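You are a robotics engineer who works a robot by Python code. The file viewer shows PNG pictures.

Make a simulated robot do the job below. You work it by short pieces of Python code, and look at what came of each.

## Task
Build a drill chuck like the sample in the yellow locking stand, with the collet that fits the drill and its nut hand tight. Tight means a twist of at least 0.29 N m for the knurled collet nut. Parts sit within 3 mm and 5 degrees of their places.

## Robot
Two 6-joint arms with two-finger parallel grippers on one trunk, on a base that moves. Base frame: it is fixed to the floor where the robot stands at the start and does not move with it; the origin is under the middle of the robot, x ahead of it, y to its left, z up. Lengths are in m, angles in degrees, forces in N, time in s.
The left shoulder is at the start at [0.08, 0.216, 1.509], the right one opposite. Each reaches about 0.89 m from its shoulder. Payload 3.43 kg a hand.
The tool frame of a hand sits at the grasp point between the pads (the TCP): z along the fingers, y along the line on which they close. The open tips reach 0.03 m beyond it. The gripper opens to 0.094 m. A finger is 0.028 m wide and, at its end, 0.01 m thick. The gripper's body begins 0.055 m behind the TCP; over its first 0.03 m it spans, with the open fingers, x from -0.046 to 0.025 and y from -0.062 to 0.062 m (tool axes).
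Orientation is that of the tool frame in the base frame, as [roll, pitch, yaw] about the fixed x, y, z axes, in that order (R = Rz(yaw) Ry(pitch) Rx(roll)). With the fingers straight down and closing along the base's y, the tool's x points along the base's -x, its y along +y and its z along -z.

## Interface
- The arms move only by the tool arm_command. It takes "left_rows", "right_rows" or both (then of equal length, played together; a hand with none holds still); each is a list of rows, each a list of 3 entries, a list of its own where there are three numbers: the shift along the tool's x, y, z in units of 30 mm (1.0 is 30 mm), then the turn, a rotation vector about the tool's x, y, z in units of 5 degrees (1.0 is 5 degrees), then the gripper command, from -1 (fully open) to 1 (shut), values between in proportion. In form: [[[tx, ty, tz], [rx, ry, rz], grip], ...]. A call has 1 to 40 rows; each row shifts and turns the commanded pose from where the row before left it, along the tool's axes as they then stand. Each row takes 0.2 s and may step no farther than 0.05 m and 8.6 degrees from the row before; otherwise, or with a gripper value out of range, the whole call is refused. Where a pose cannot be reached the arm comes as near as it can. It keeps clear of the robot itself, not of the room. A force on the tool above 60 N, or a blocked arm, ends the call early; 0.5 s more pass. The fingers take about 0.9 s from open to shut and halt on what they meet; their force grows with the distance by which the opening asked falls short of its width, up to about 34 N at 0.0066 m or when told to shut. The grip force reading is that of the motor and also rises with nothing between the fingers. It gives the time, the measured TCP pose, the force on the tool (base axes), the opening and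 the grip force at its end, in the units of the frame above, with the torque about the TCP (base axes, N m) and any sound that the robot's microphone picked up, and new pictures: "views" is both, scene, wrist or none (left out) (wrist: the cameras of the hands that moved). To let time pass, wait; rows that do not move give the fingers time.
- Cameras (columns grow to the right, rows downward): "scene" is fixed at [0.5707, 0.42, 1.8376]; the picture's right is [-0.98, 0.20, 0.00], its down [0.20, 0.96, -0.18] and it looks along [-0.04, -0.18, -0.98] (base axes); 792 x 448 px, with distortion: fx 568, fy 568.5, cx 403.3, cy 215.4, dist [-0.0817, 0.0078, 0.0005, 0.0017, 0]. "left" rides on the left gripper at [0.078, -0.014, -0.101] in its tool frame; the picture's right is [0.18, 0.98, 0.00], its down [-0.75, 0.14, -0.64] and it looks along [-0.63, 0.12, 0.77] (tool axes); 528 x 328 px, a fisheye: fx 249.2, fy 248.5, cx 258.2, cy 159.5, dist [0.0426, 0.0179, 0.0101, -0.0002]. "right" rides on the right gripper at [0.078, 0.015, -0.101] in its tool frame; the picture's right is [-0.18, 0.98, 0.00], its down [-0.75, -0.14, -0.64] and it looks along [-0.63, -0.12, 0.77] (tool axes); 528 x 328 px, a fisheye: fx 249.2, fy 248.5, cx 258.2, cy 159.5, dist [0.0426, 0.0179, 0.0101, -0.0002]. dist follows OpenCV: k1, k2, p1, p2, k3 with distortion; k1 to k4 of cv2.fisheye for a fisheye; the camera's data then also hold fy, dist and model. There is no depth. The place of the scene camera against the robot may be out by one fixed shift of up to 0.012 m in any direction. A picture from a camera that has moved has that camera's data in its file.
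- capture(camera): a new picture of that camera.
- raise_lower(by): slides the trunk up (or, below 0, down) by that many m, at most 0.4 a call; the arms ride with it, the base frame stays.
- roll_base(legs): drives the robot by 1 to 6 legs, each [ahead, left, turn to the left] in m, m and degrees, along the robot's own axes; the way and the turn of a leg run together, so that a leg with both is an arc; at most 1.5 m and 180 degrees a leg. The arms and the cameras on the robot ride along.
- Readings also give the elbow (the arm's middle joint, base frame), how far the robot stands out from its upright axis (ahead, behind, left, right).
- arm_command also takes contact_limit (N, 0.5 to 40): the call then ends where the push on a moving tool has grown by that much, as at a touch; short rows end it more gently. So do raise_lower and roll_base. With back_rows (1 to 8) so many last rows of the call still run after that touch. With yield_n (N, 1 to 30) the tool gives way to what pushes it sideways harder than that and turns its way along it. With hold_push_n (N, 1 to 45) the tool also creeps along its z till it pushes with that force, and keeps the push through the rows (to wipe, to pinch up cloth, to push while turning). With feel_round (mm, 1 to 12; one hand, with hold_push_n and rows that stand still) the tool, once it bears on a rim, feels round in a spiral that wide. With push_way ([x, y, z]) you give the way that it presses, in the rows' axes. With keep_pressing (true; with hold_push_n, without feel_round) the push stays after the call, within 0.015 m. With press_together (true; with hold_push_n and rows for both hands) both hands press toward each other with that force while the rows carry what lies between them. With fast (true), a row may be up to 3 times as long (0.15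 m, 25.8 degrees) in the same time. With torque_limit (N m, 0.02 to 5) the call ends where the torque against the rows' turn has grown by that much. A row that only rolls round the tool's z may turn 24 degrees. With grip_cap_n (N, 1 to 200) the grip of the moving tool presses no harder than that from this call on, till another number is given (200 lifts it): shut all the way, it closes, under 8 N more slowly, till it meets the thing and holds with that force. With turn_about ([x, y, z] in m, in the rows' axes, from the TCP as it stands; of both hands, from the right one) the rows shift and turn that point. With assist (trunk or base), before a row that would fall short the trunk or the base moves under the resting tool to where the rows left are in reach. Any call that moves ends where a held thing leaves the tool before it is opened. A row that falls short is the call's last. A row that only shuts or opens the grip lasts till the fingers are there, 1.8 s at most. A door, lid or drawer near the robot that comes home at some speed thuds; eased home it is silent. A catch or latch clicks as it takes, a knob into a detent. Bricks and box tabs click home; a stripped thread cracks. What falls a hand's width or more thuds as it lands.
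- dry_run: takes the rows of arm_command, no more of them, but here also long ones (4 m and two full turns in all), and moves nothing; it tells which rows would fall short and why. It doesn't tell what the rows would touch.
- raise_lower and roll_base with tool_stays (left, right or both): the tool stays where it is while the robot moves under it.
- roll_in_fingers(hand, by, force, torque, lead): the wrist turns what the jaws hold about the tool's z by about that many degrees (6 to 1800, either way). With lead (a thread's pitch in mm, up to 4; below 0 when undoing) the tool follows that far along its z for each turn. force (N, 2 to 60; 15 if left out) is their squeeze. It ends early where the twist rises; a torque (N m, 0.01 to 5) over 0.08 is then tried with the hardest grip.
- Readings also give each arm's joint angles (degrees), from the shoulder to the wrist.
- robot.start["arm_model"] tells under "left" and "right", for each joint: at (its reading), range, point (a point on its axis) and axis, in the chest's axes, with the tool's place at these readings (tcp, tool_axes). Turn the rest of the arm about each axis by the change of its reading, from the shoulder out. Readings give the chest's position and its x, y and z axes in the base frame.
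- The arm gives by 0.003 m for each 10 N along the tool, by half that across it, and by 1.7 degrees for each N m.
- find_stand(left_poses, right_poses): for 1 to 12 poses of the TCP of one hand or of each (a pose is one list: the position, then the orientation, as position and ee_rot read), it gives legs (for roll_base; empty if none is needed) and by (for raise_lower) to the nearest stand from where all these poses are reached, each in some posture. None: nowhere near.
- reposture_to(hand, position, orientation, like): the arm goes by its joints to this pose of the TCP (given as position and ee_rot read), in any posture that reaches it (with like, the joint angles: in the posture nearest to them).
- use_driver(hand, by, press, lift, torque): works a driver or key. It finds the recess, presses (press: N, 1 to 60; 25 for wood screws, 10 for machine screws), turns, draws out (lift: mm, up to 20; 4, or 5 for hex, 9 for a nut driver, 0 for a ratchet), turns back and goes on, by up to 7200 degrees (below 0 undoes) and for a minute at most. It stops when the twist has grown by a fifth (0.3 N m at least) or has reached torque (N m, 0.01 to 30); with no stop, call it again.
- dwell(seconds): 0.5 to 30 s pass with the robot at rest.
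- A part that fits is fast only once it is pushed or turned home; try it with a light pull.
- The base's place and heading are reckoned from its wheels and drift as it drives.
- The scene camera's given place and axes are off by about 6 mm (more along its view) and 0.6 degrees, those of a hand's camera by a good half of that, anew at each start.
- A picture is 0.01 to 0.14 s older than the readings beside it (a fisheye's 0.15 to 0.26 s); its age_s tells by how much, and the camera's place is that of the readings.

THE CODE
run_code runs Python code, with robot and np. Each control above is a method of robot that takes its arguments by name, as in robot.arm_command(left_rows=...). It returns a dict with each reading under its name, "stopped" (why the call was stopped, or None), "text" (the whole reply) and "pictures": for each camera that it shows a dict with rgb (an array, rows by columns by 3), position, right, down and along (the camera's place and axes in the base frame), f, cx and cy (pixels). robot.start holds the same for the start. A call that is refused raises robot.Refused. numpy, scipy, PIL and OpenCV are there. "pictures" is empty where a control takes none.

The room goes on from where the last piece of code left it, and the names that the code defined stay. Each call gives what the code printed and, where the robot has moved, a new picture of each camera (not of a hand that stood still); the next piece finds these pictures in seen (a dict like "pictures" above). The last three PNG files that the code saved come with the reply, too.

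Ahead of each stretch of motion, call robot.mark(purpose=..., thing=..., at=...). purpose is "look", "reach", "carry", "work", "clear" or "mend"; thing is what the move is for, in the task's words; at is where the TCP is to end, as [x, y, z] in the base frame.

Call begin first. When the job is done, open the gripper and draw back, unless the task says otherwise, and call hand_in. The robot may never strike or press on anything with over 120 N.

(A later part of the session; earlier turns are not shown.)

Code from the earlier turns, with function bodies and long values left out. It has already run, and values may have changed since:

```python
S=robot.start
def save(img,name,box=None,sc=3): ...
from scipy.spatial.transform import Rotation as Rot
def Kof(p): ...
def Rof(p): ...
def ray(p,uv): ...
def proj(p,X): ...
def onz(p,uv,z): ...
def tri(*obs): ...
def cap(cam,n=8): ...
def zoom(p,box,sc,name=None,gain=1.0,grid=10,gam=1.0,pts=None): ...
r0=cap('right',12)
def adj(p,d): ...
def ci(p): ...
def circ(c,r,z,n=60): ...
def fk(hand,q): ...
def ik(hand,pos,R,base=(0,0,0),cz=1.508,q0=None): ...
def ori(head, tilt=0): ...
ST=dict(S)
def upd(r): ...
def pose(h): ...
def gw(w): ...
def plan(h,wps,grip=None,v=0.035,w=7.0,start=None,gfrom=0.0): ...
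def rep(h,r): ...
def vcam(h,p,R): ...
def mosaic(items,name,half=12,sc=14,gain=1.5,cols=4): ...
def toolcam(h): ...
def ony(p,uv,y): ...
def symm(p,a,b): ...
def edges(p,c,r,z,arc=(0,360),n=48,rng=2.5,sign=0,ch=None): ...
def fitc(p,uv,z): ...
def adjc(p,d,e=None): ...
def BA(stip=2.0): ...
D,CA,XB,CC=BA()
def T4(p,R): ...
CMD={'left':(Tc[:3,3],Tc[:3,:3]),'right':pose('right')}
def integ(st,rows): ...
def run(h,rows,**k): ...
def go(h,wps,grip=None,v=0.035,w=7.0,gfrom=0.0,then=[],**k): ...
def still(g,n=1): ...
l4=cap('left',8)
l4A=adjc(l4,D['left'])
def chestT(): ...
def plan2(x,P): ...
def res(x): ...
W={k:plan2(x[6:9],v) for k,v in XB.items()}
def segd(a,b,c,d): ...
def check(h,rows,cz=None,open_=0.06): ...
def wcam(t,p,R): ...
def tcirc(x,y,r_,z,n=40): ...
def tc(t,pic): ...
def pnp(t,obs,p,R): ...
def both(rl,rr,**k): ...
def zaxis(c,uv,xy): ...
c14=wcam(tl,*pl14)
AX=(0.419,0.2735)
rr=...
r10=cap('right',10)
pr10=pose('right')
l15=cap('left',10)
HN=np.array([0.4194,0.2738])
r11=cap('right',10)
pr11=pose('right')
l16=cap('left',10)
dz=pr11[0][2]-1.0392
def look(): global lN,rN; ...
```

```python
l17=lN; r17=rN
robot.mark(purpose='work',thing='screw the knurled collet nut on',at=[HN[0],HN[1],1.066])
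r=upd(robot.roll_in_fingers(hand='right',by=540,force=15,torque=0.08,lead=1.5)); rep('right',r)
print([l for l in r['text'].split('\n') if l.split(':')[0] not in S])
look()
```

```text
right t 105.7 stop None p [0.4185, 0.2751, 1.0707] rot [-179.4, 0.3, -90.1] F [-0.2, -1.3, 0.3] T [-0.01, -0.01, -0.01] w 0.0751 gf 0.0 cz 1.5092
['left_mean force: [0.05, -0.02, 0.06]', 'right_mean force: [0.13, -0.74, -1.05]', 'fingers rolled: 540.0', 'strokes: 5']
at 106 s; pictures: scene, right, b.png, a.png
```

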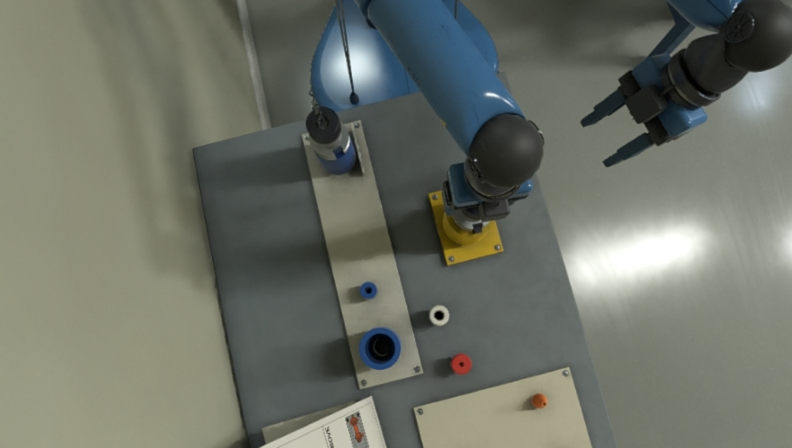

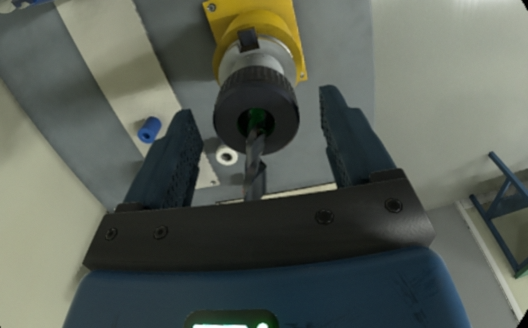

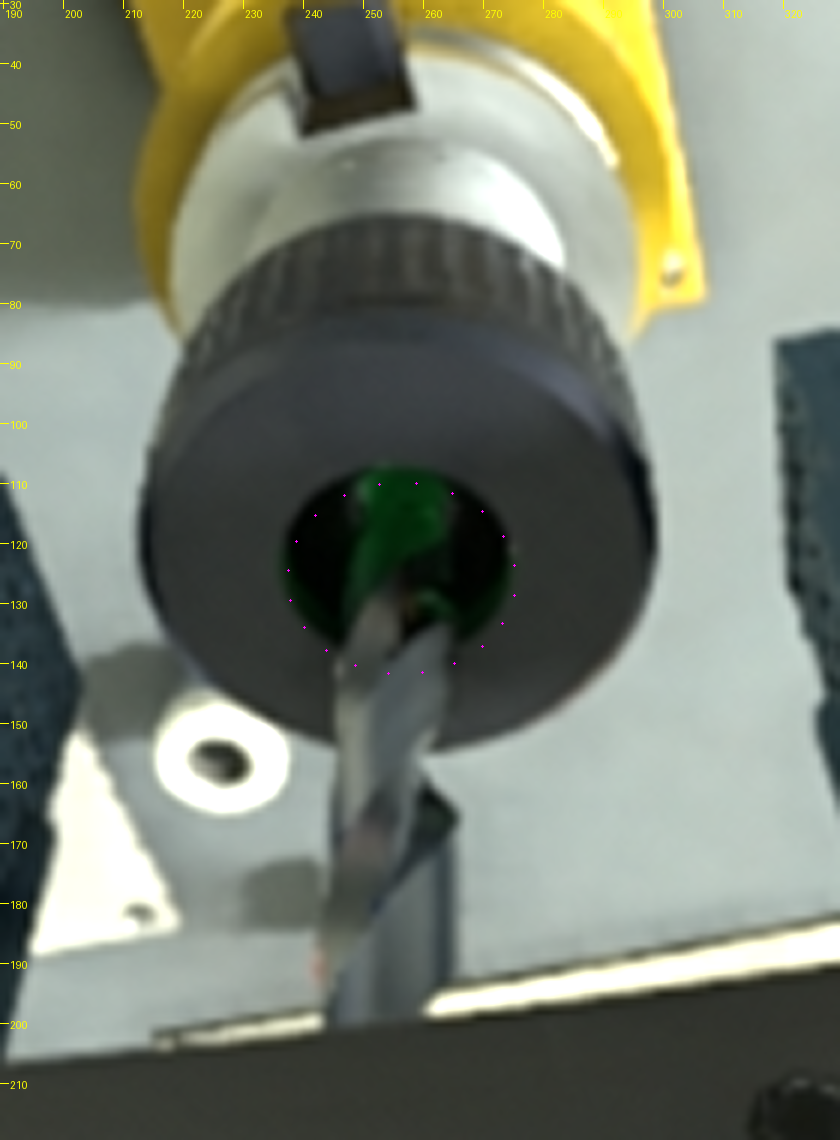

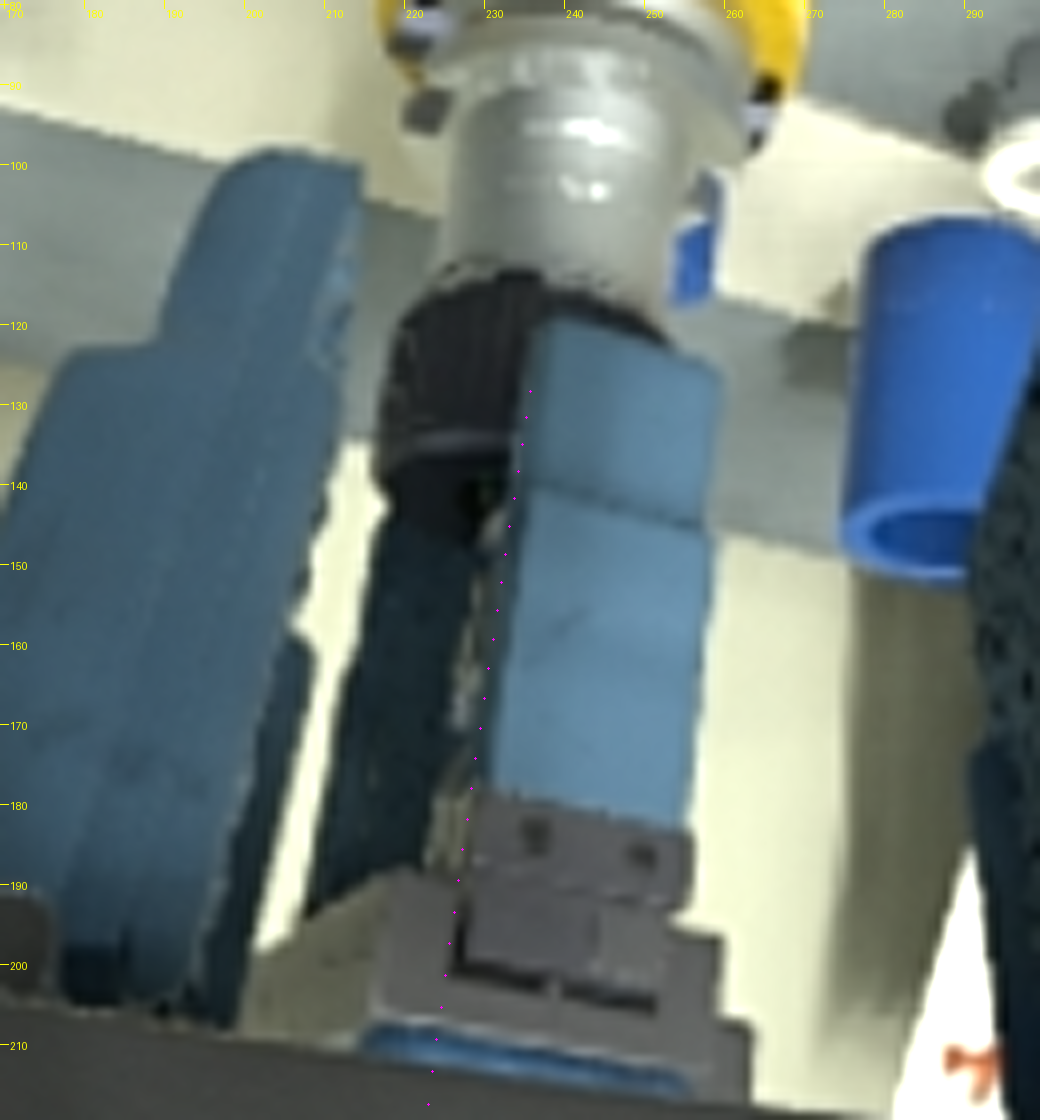

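```python
def onx(c,uv,x): d=ray(c,np.array(uv)-[0.7,-0.5]); return (c['position']+d*(x-c['position'][0])/d[0]).round(4)
print('tips',onx(c14,(236.5,119.3),AX[0]-.046),onx(c14,(258,125),AX[0]-.046))
print('rail end',onx(c14,(217,188.5),AX[0]-.0535),onx(c14,(259,196),AX[0]-.0535))
print('drill tip',zaxis(c14,(225.3,195),AX),'nut bottom',onx(c14,(234,113.3),AX[0]-.024),'before',onx(c14,(234,115.9),AX[0]-.024))
for name,c,pic,xy,z0,box in (('a.png',l4A,l4,XB['snut'][:2],1.0395,(125,70,205,200)),('b.png',CA[3],r0,XB['snut'][:2],1.0395,(330,0,460,95))):
    zoom(pic,box,9,name,1.8,pts=proj(c,np.vstack([circ(xy,.0107,z0,24),circ(xy,.025,z0-.0025),circ(xy,.025,z0-.027),circ(xy,.0315,.947)])))
print(ST['right_joint angles'])
```

```text
tips [0.373  0.2596 1.0419] [0.373  0.2869 1.0409]
rail end [0.3655 0.2481 1.1277] [0.3655 0.2944 1.1269]
drill tip [0.419  0.2734 1.1213] nut bottom [0.395  0.2612 1.0222] before [0.395  0.2618 1.0258]
[-22.1, 50.2, 0.0, 41.4, -0.6, -91.4, 22.3]
at 106 s; pictures: a.png, b.png
```

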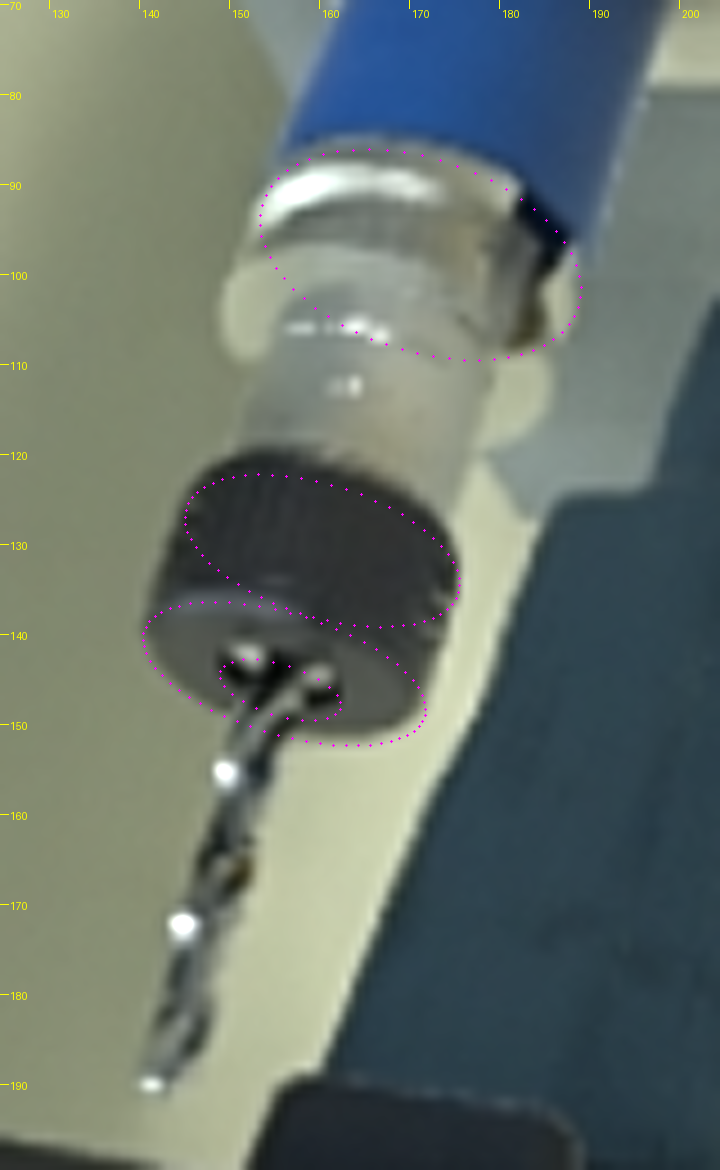

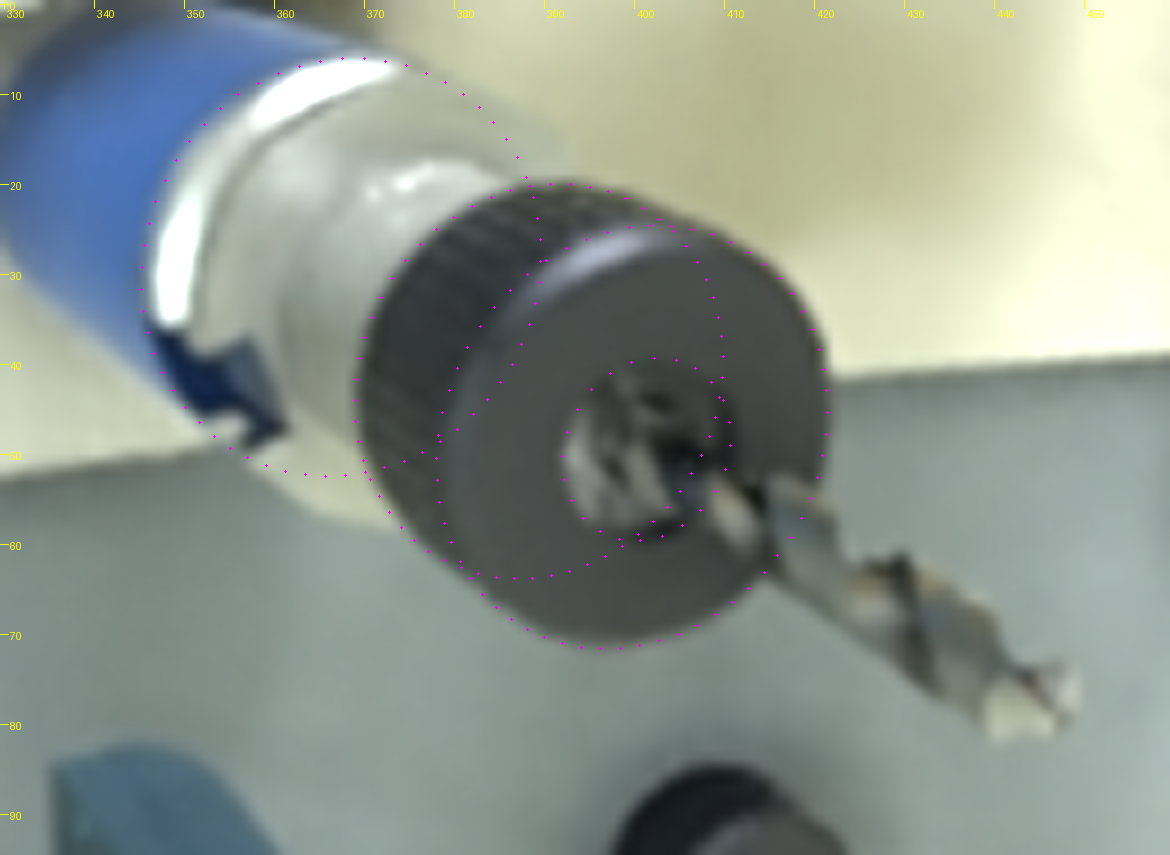

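```python
l18=lN
r=run('right',[[[0.0013/0.03,-0.0003/0.03,0],[-0.3/5,0,0],gw(0.058)]])
r=upd(robot.roll_in_fingers(hand='right',by=1440,force=15,torque=0.40,lead=0.8)); rep('right',r)
print([l for l in r['text'].split('\n') if l.split(':')[0] not in S])
look()
```

```text
right t 106.5 stop None p [0.4208, 0.2732, 1.0694] rot [-180.0, 0.3, -90.2] F [-0.8, 0.6, 0.5] T [-0.01, 0.0, 0.04] w 0.0583 gf 0.0 cz 1.5092
   err mm [ 2.2  1.6 -3.3] deg [ 0.1 -0.4 -0.2]
    ["right joints allow a turn about the tool's z of: [150.0, -190.0]"]
right t 162.7 stop the twist at the wrist rose to the torque asked for p [0.4196, 0.2738, 1.069] rot [-179.5, 0.8, -50.8] F [0.7, -0.3, 0.0] T [-0.02, 0.01, 0.03] w 0.0753 gf 0.0 cz 1.5092
['left_mean force: [0.18, 0.18, -0.02]', 'right_mean force: [0.56, 0.45, 0.45]', 'fingers rolled: 917.0', 'strokes: 9']
at 163 s; pictures: scene, right, b.png, a.png
```

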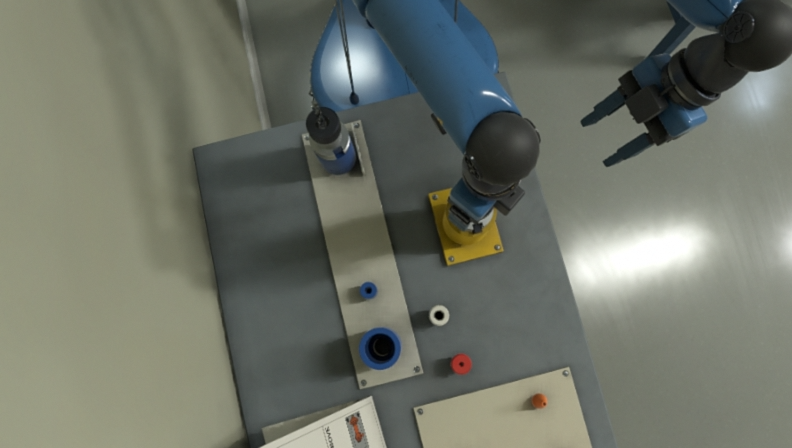

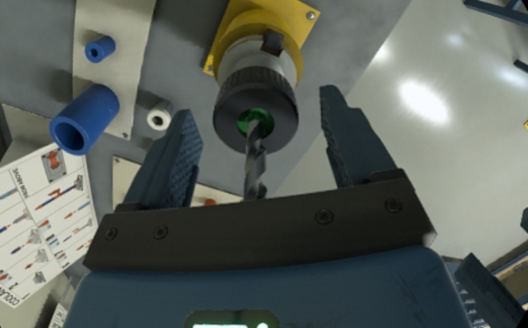

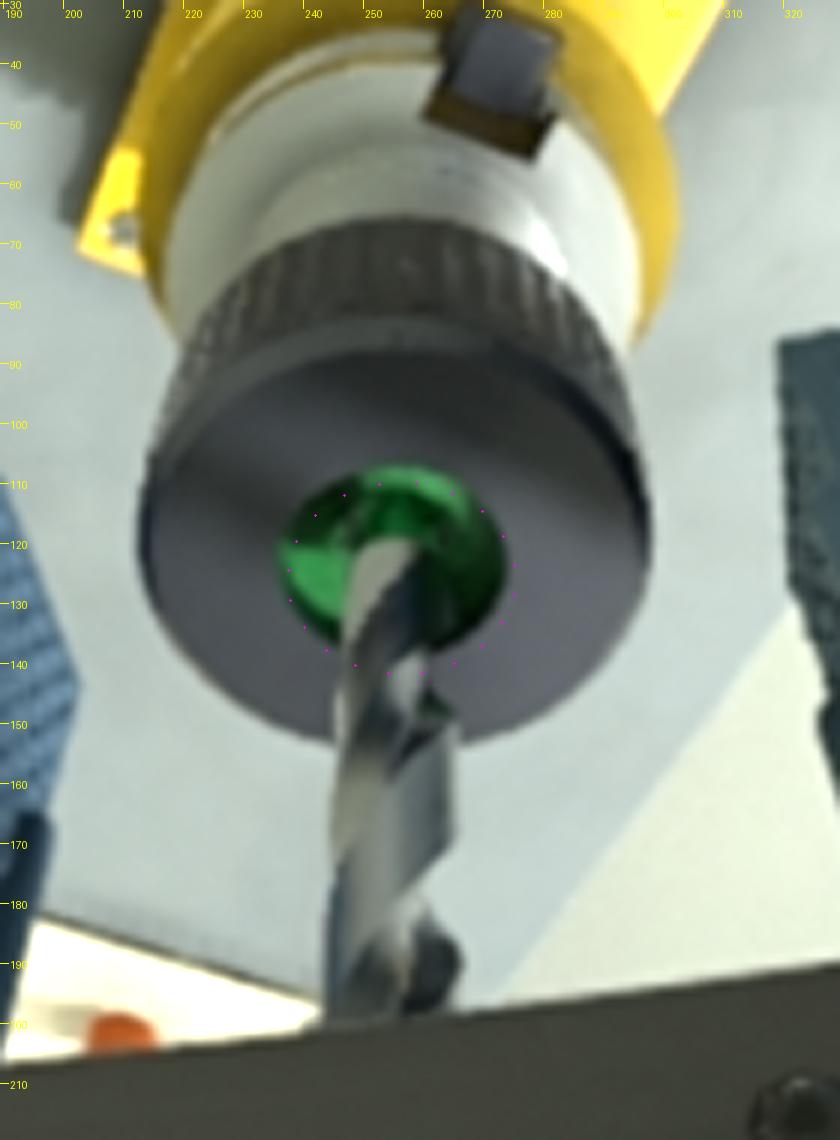

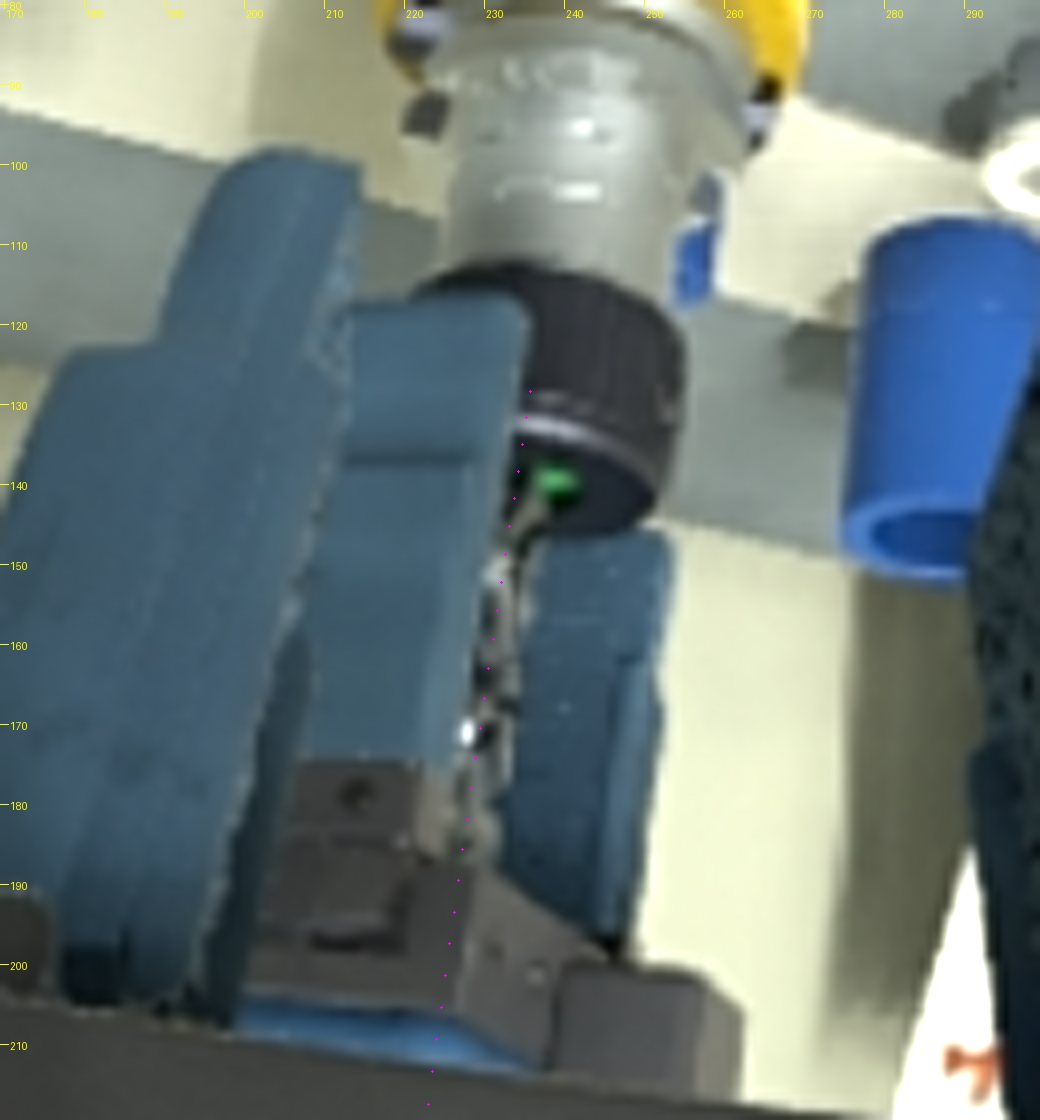

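```python
CMD['right']=pose('right'); p,R=CMD['right']
rows=plan('right',[((p[0],p[1],1.13),R),((p[0]+0.008,p[1],1.168),R),((0.53,0.285,1.18),R)],v=0.028,start=CMD['right'])
t=robot.dry_run(right_rows=rows)['text']; print(t)
rows=[[a,b,gw(0.075)] for a,b,_ in rows]
if t.startswith('every'):
    robot.mark(purpose='clear',thing='finished drill chuck',at=[0.53,0.285,1.18])
    r=run('right',rows)
lF=cap('left',12); rF=cap('right',10); sF=cap('scene',10)
o=np.array([0.7,-0.5]); SX=W['snut'][:2]
def model(xy,zb): return np.vstack([circ(xy,.0315,zb,40),circ(xy,.025,zb+.0645,40),circ(xy,.0107,zb+.0915,16),[[*xy,zb+.166]]])
zoom(lF,(100,55,280,205),8,'a.png',1.7,pts=proj(c14,np.vstack([model(AX,.955),model(SX,.948)]))+o)
zoom(rF,(280,0,480,140),7,'b.png',1.7)
zoom(sF,(200,80,560,400),4,'c.png',1.4,50)
```

```text
every row is in reach
right t 165.0 stop None p [0.5308, 0.2845, 1.1798] rot [-179.5, 0.9, -50.7] F [1.0, -0.1, 0.4] T [-0.01, -0.03, 0.0] w 0.0753 gf 0.1 cz 1.5092
   err mm [ 0.8 -0.5 -0.2] deg [0.08 0.06 0.1 ]
    ["right joints allow a turn about the tool's z of: [200.0, -140.0]"]
at 165 s; pictures: scene, right, a.png, b.png, c.png
```

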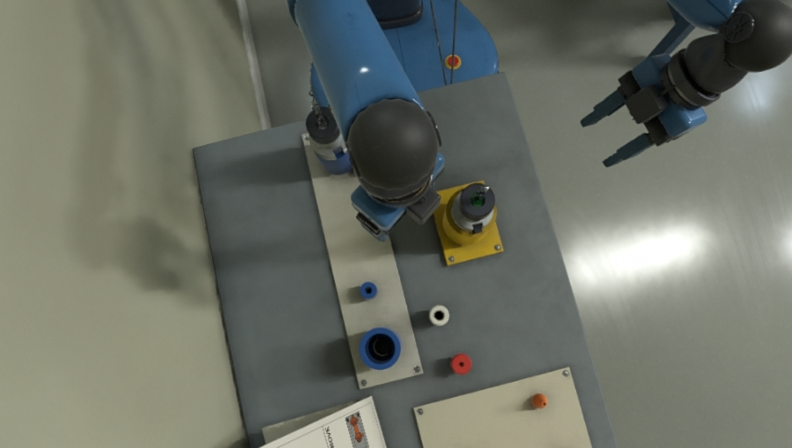

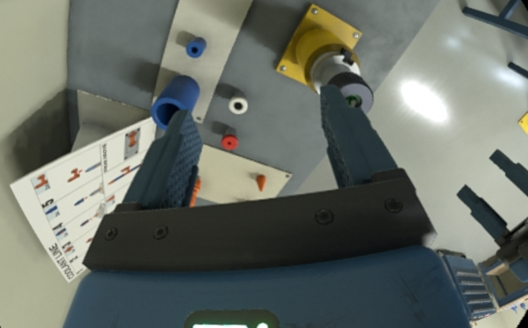

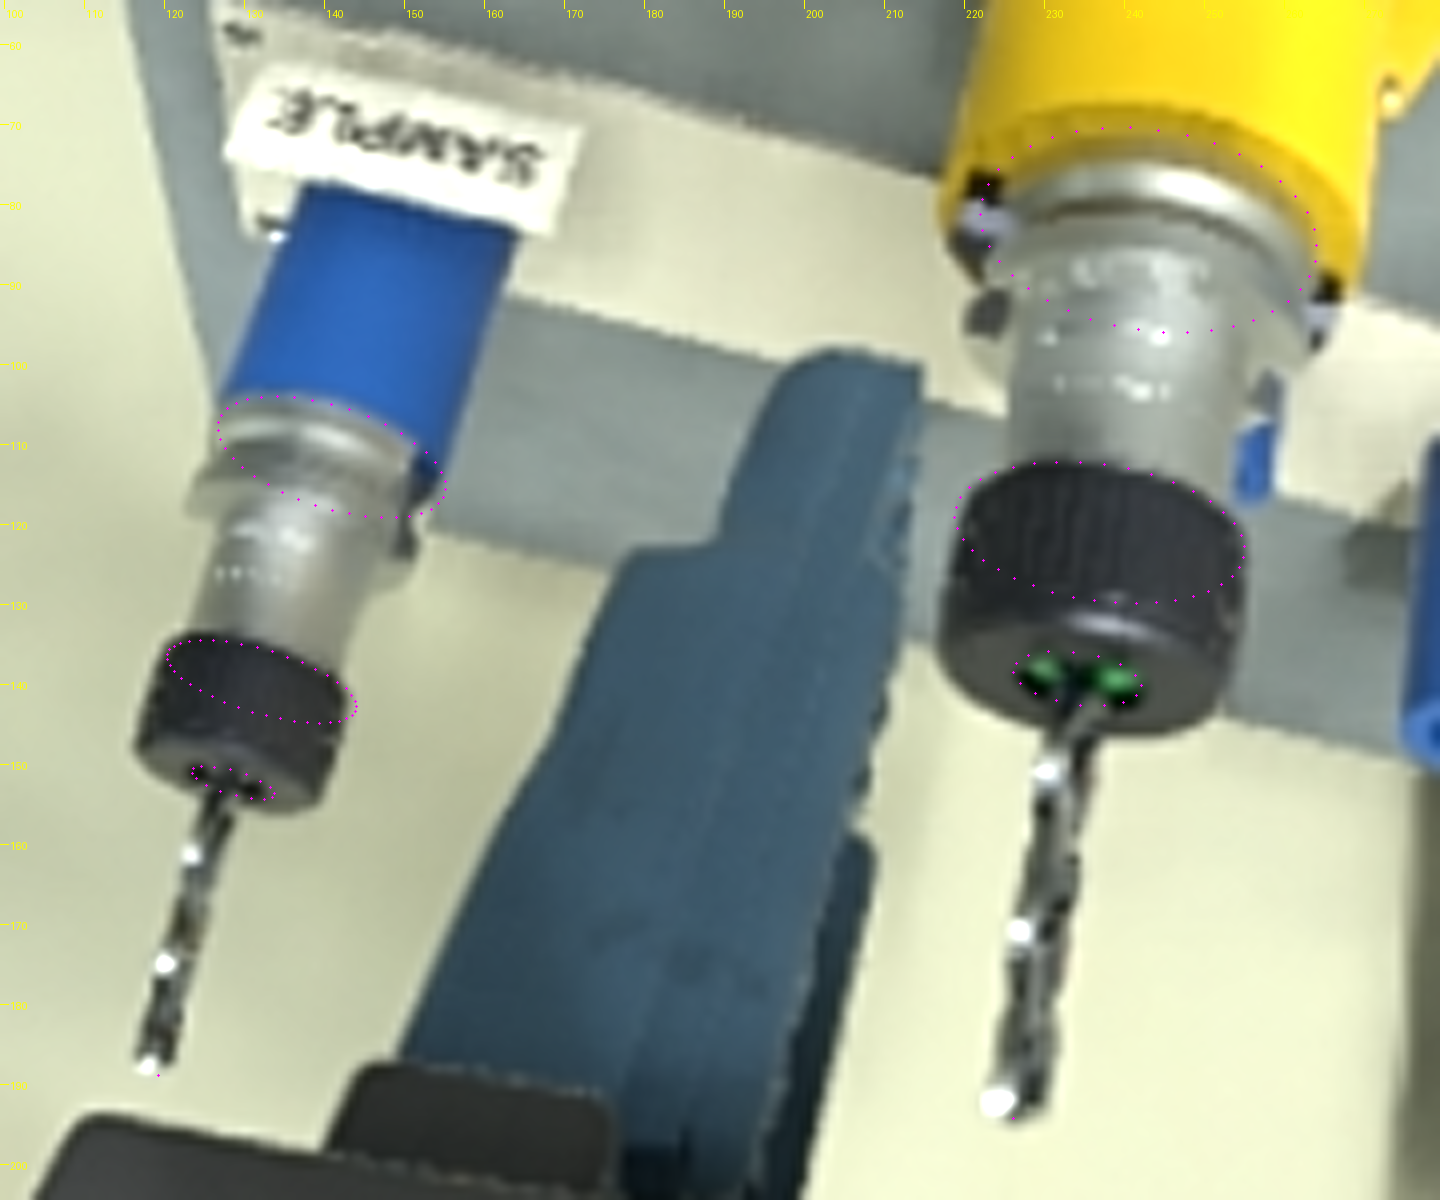

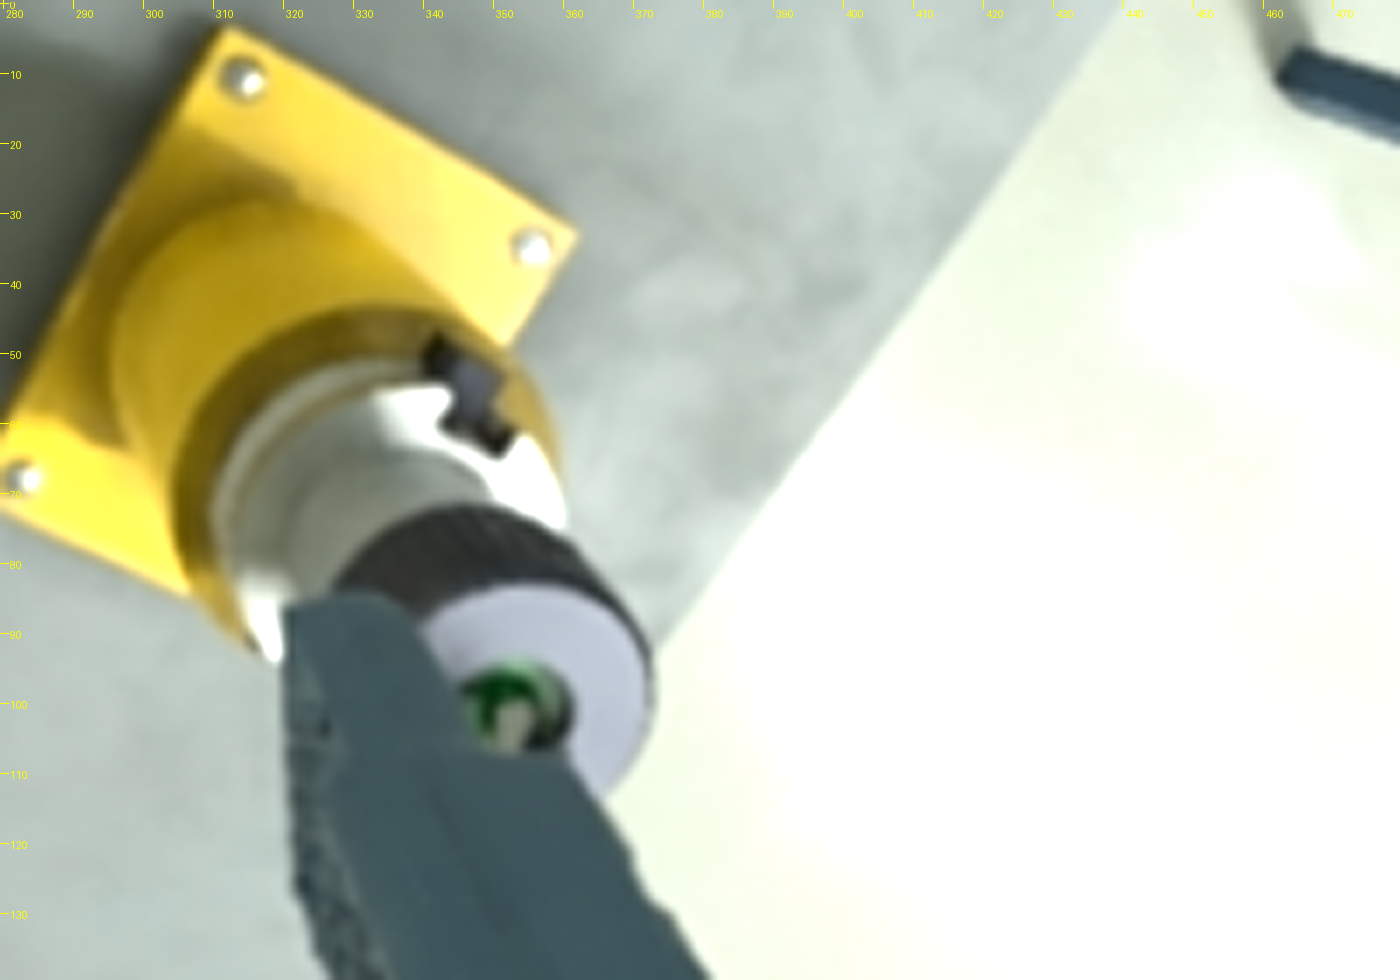

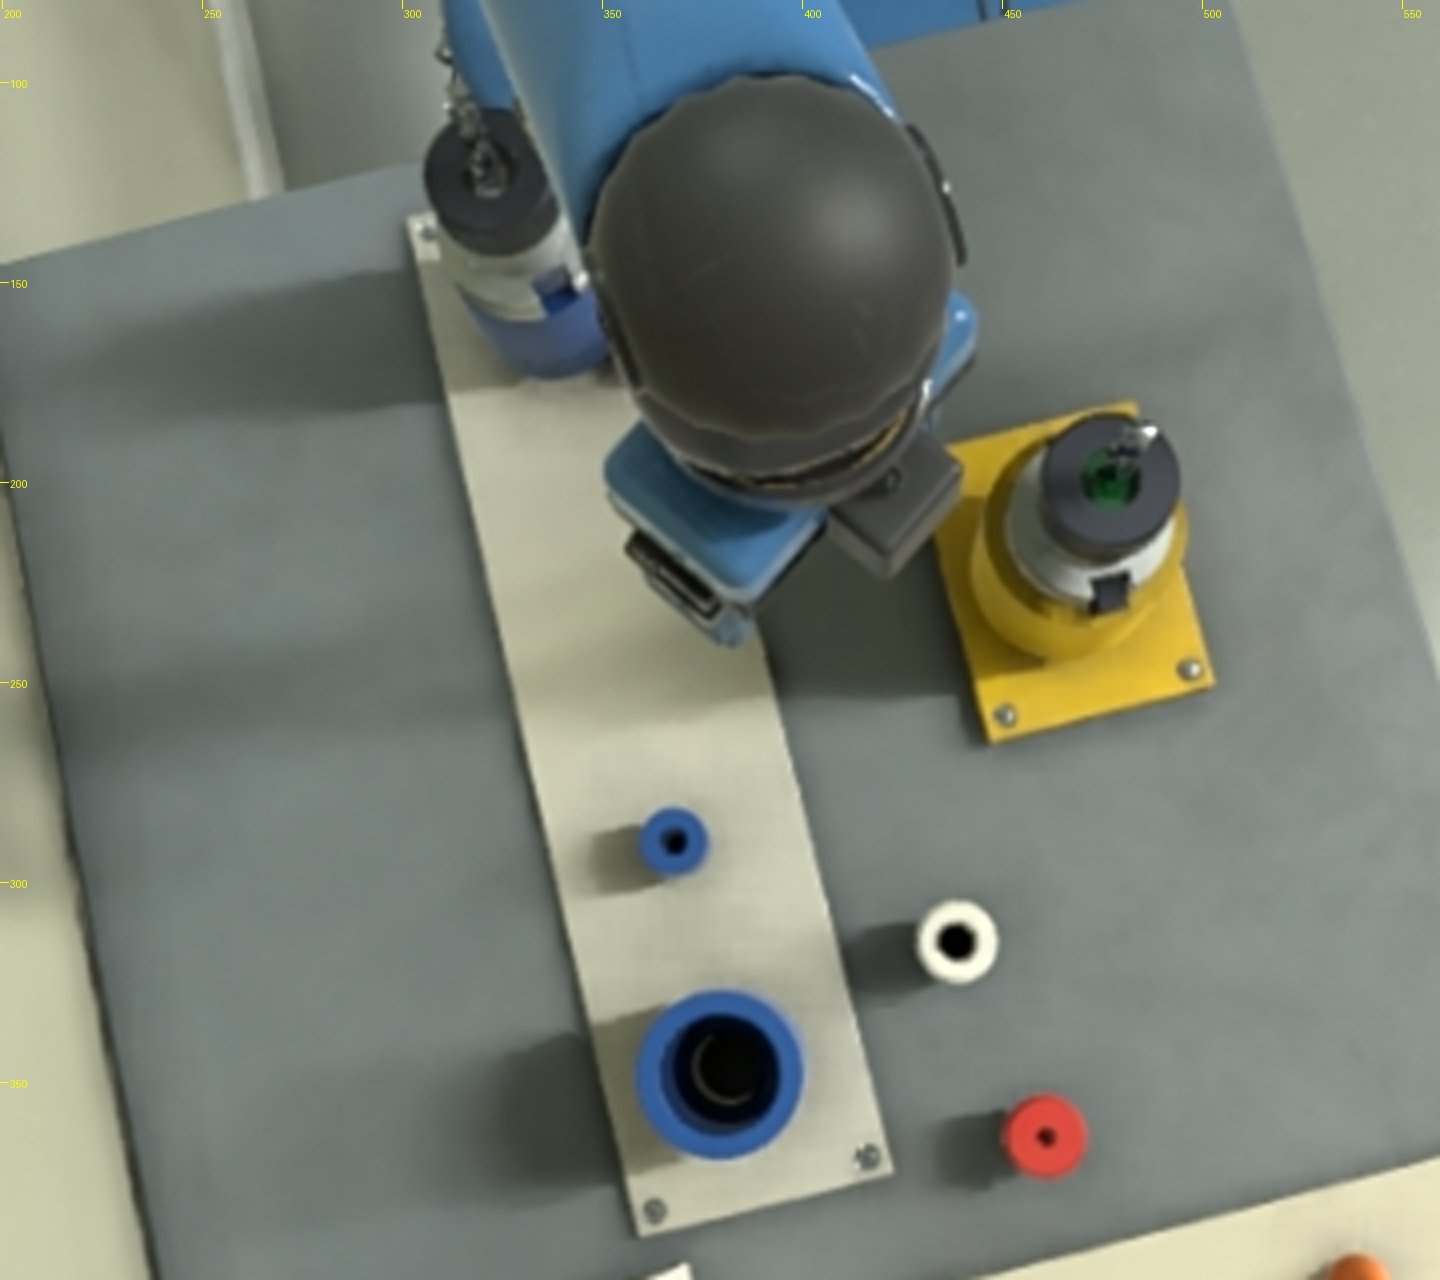

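Request:
hand_in()

```text
Handed in.
```

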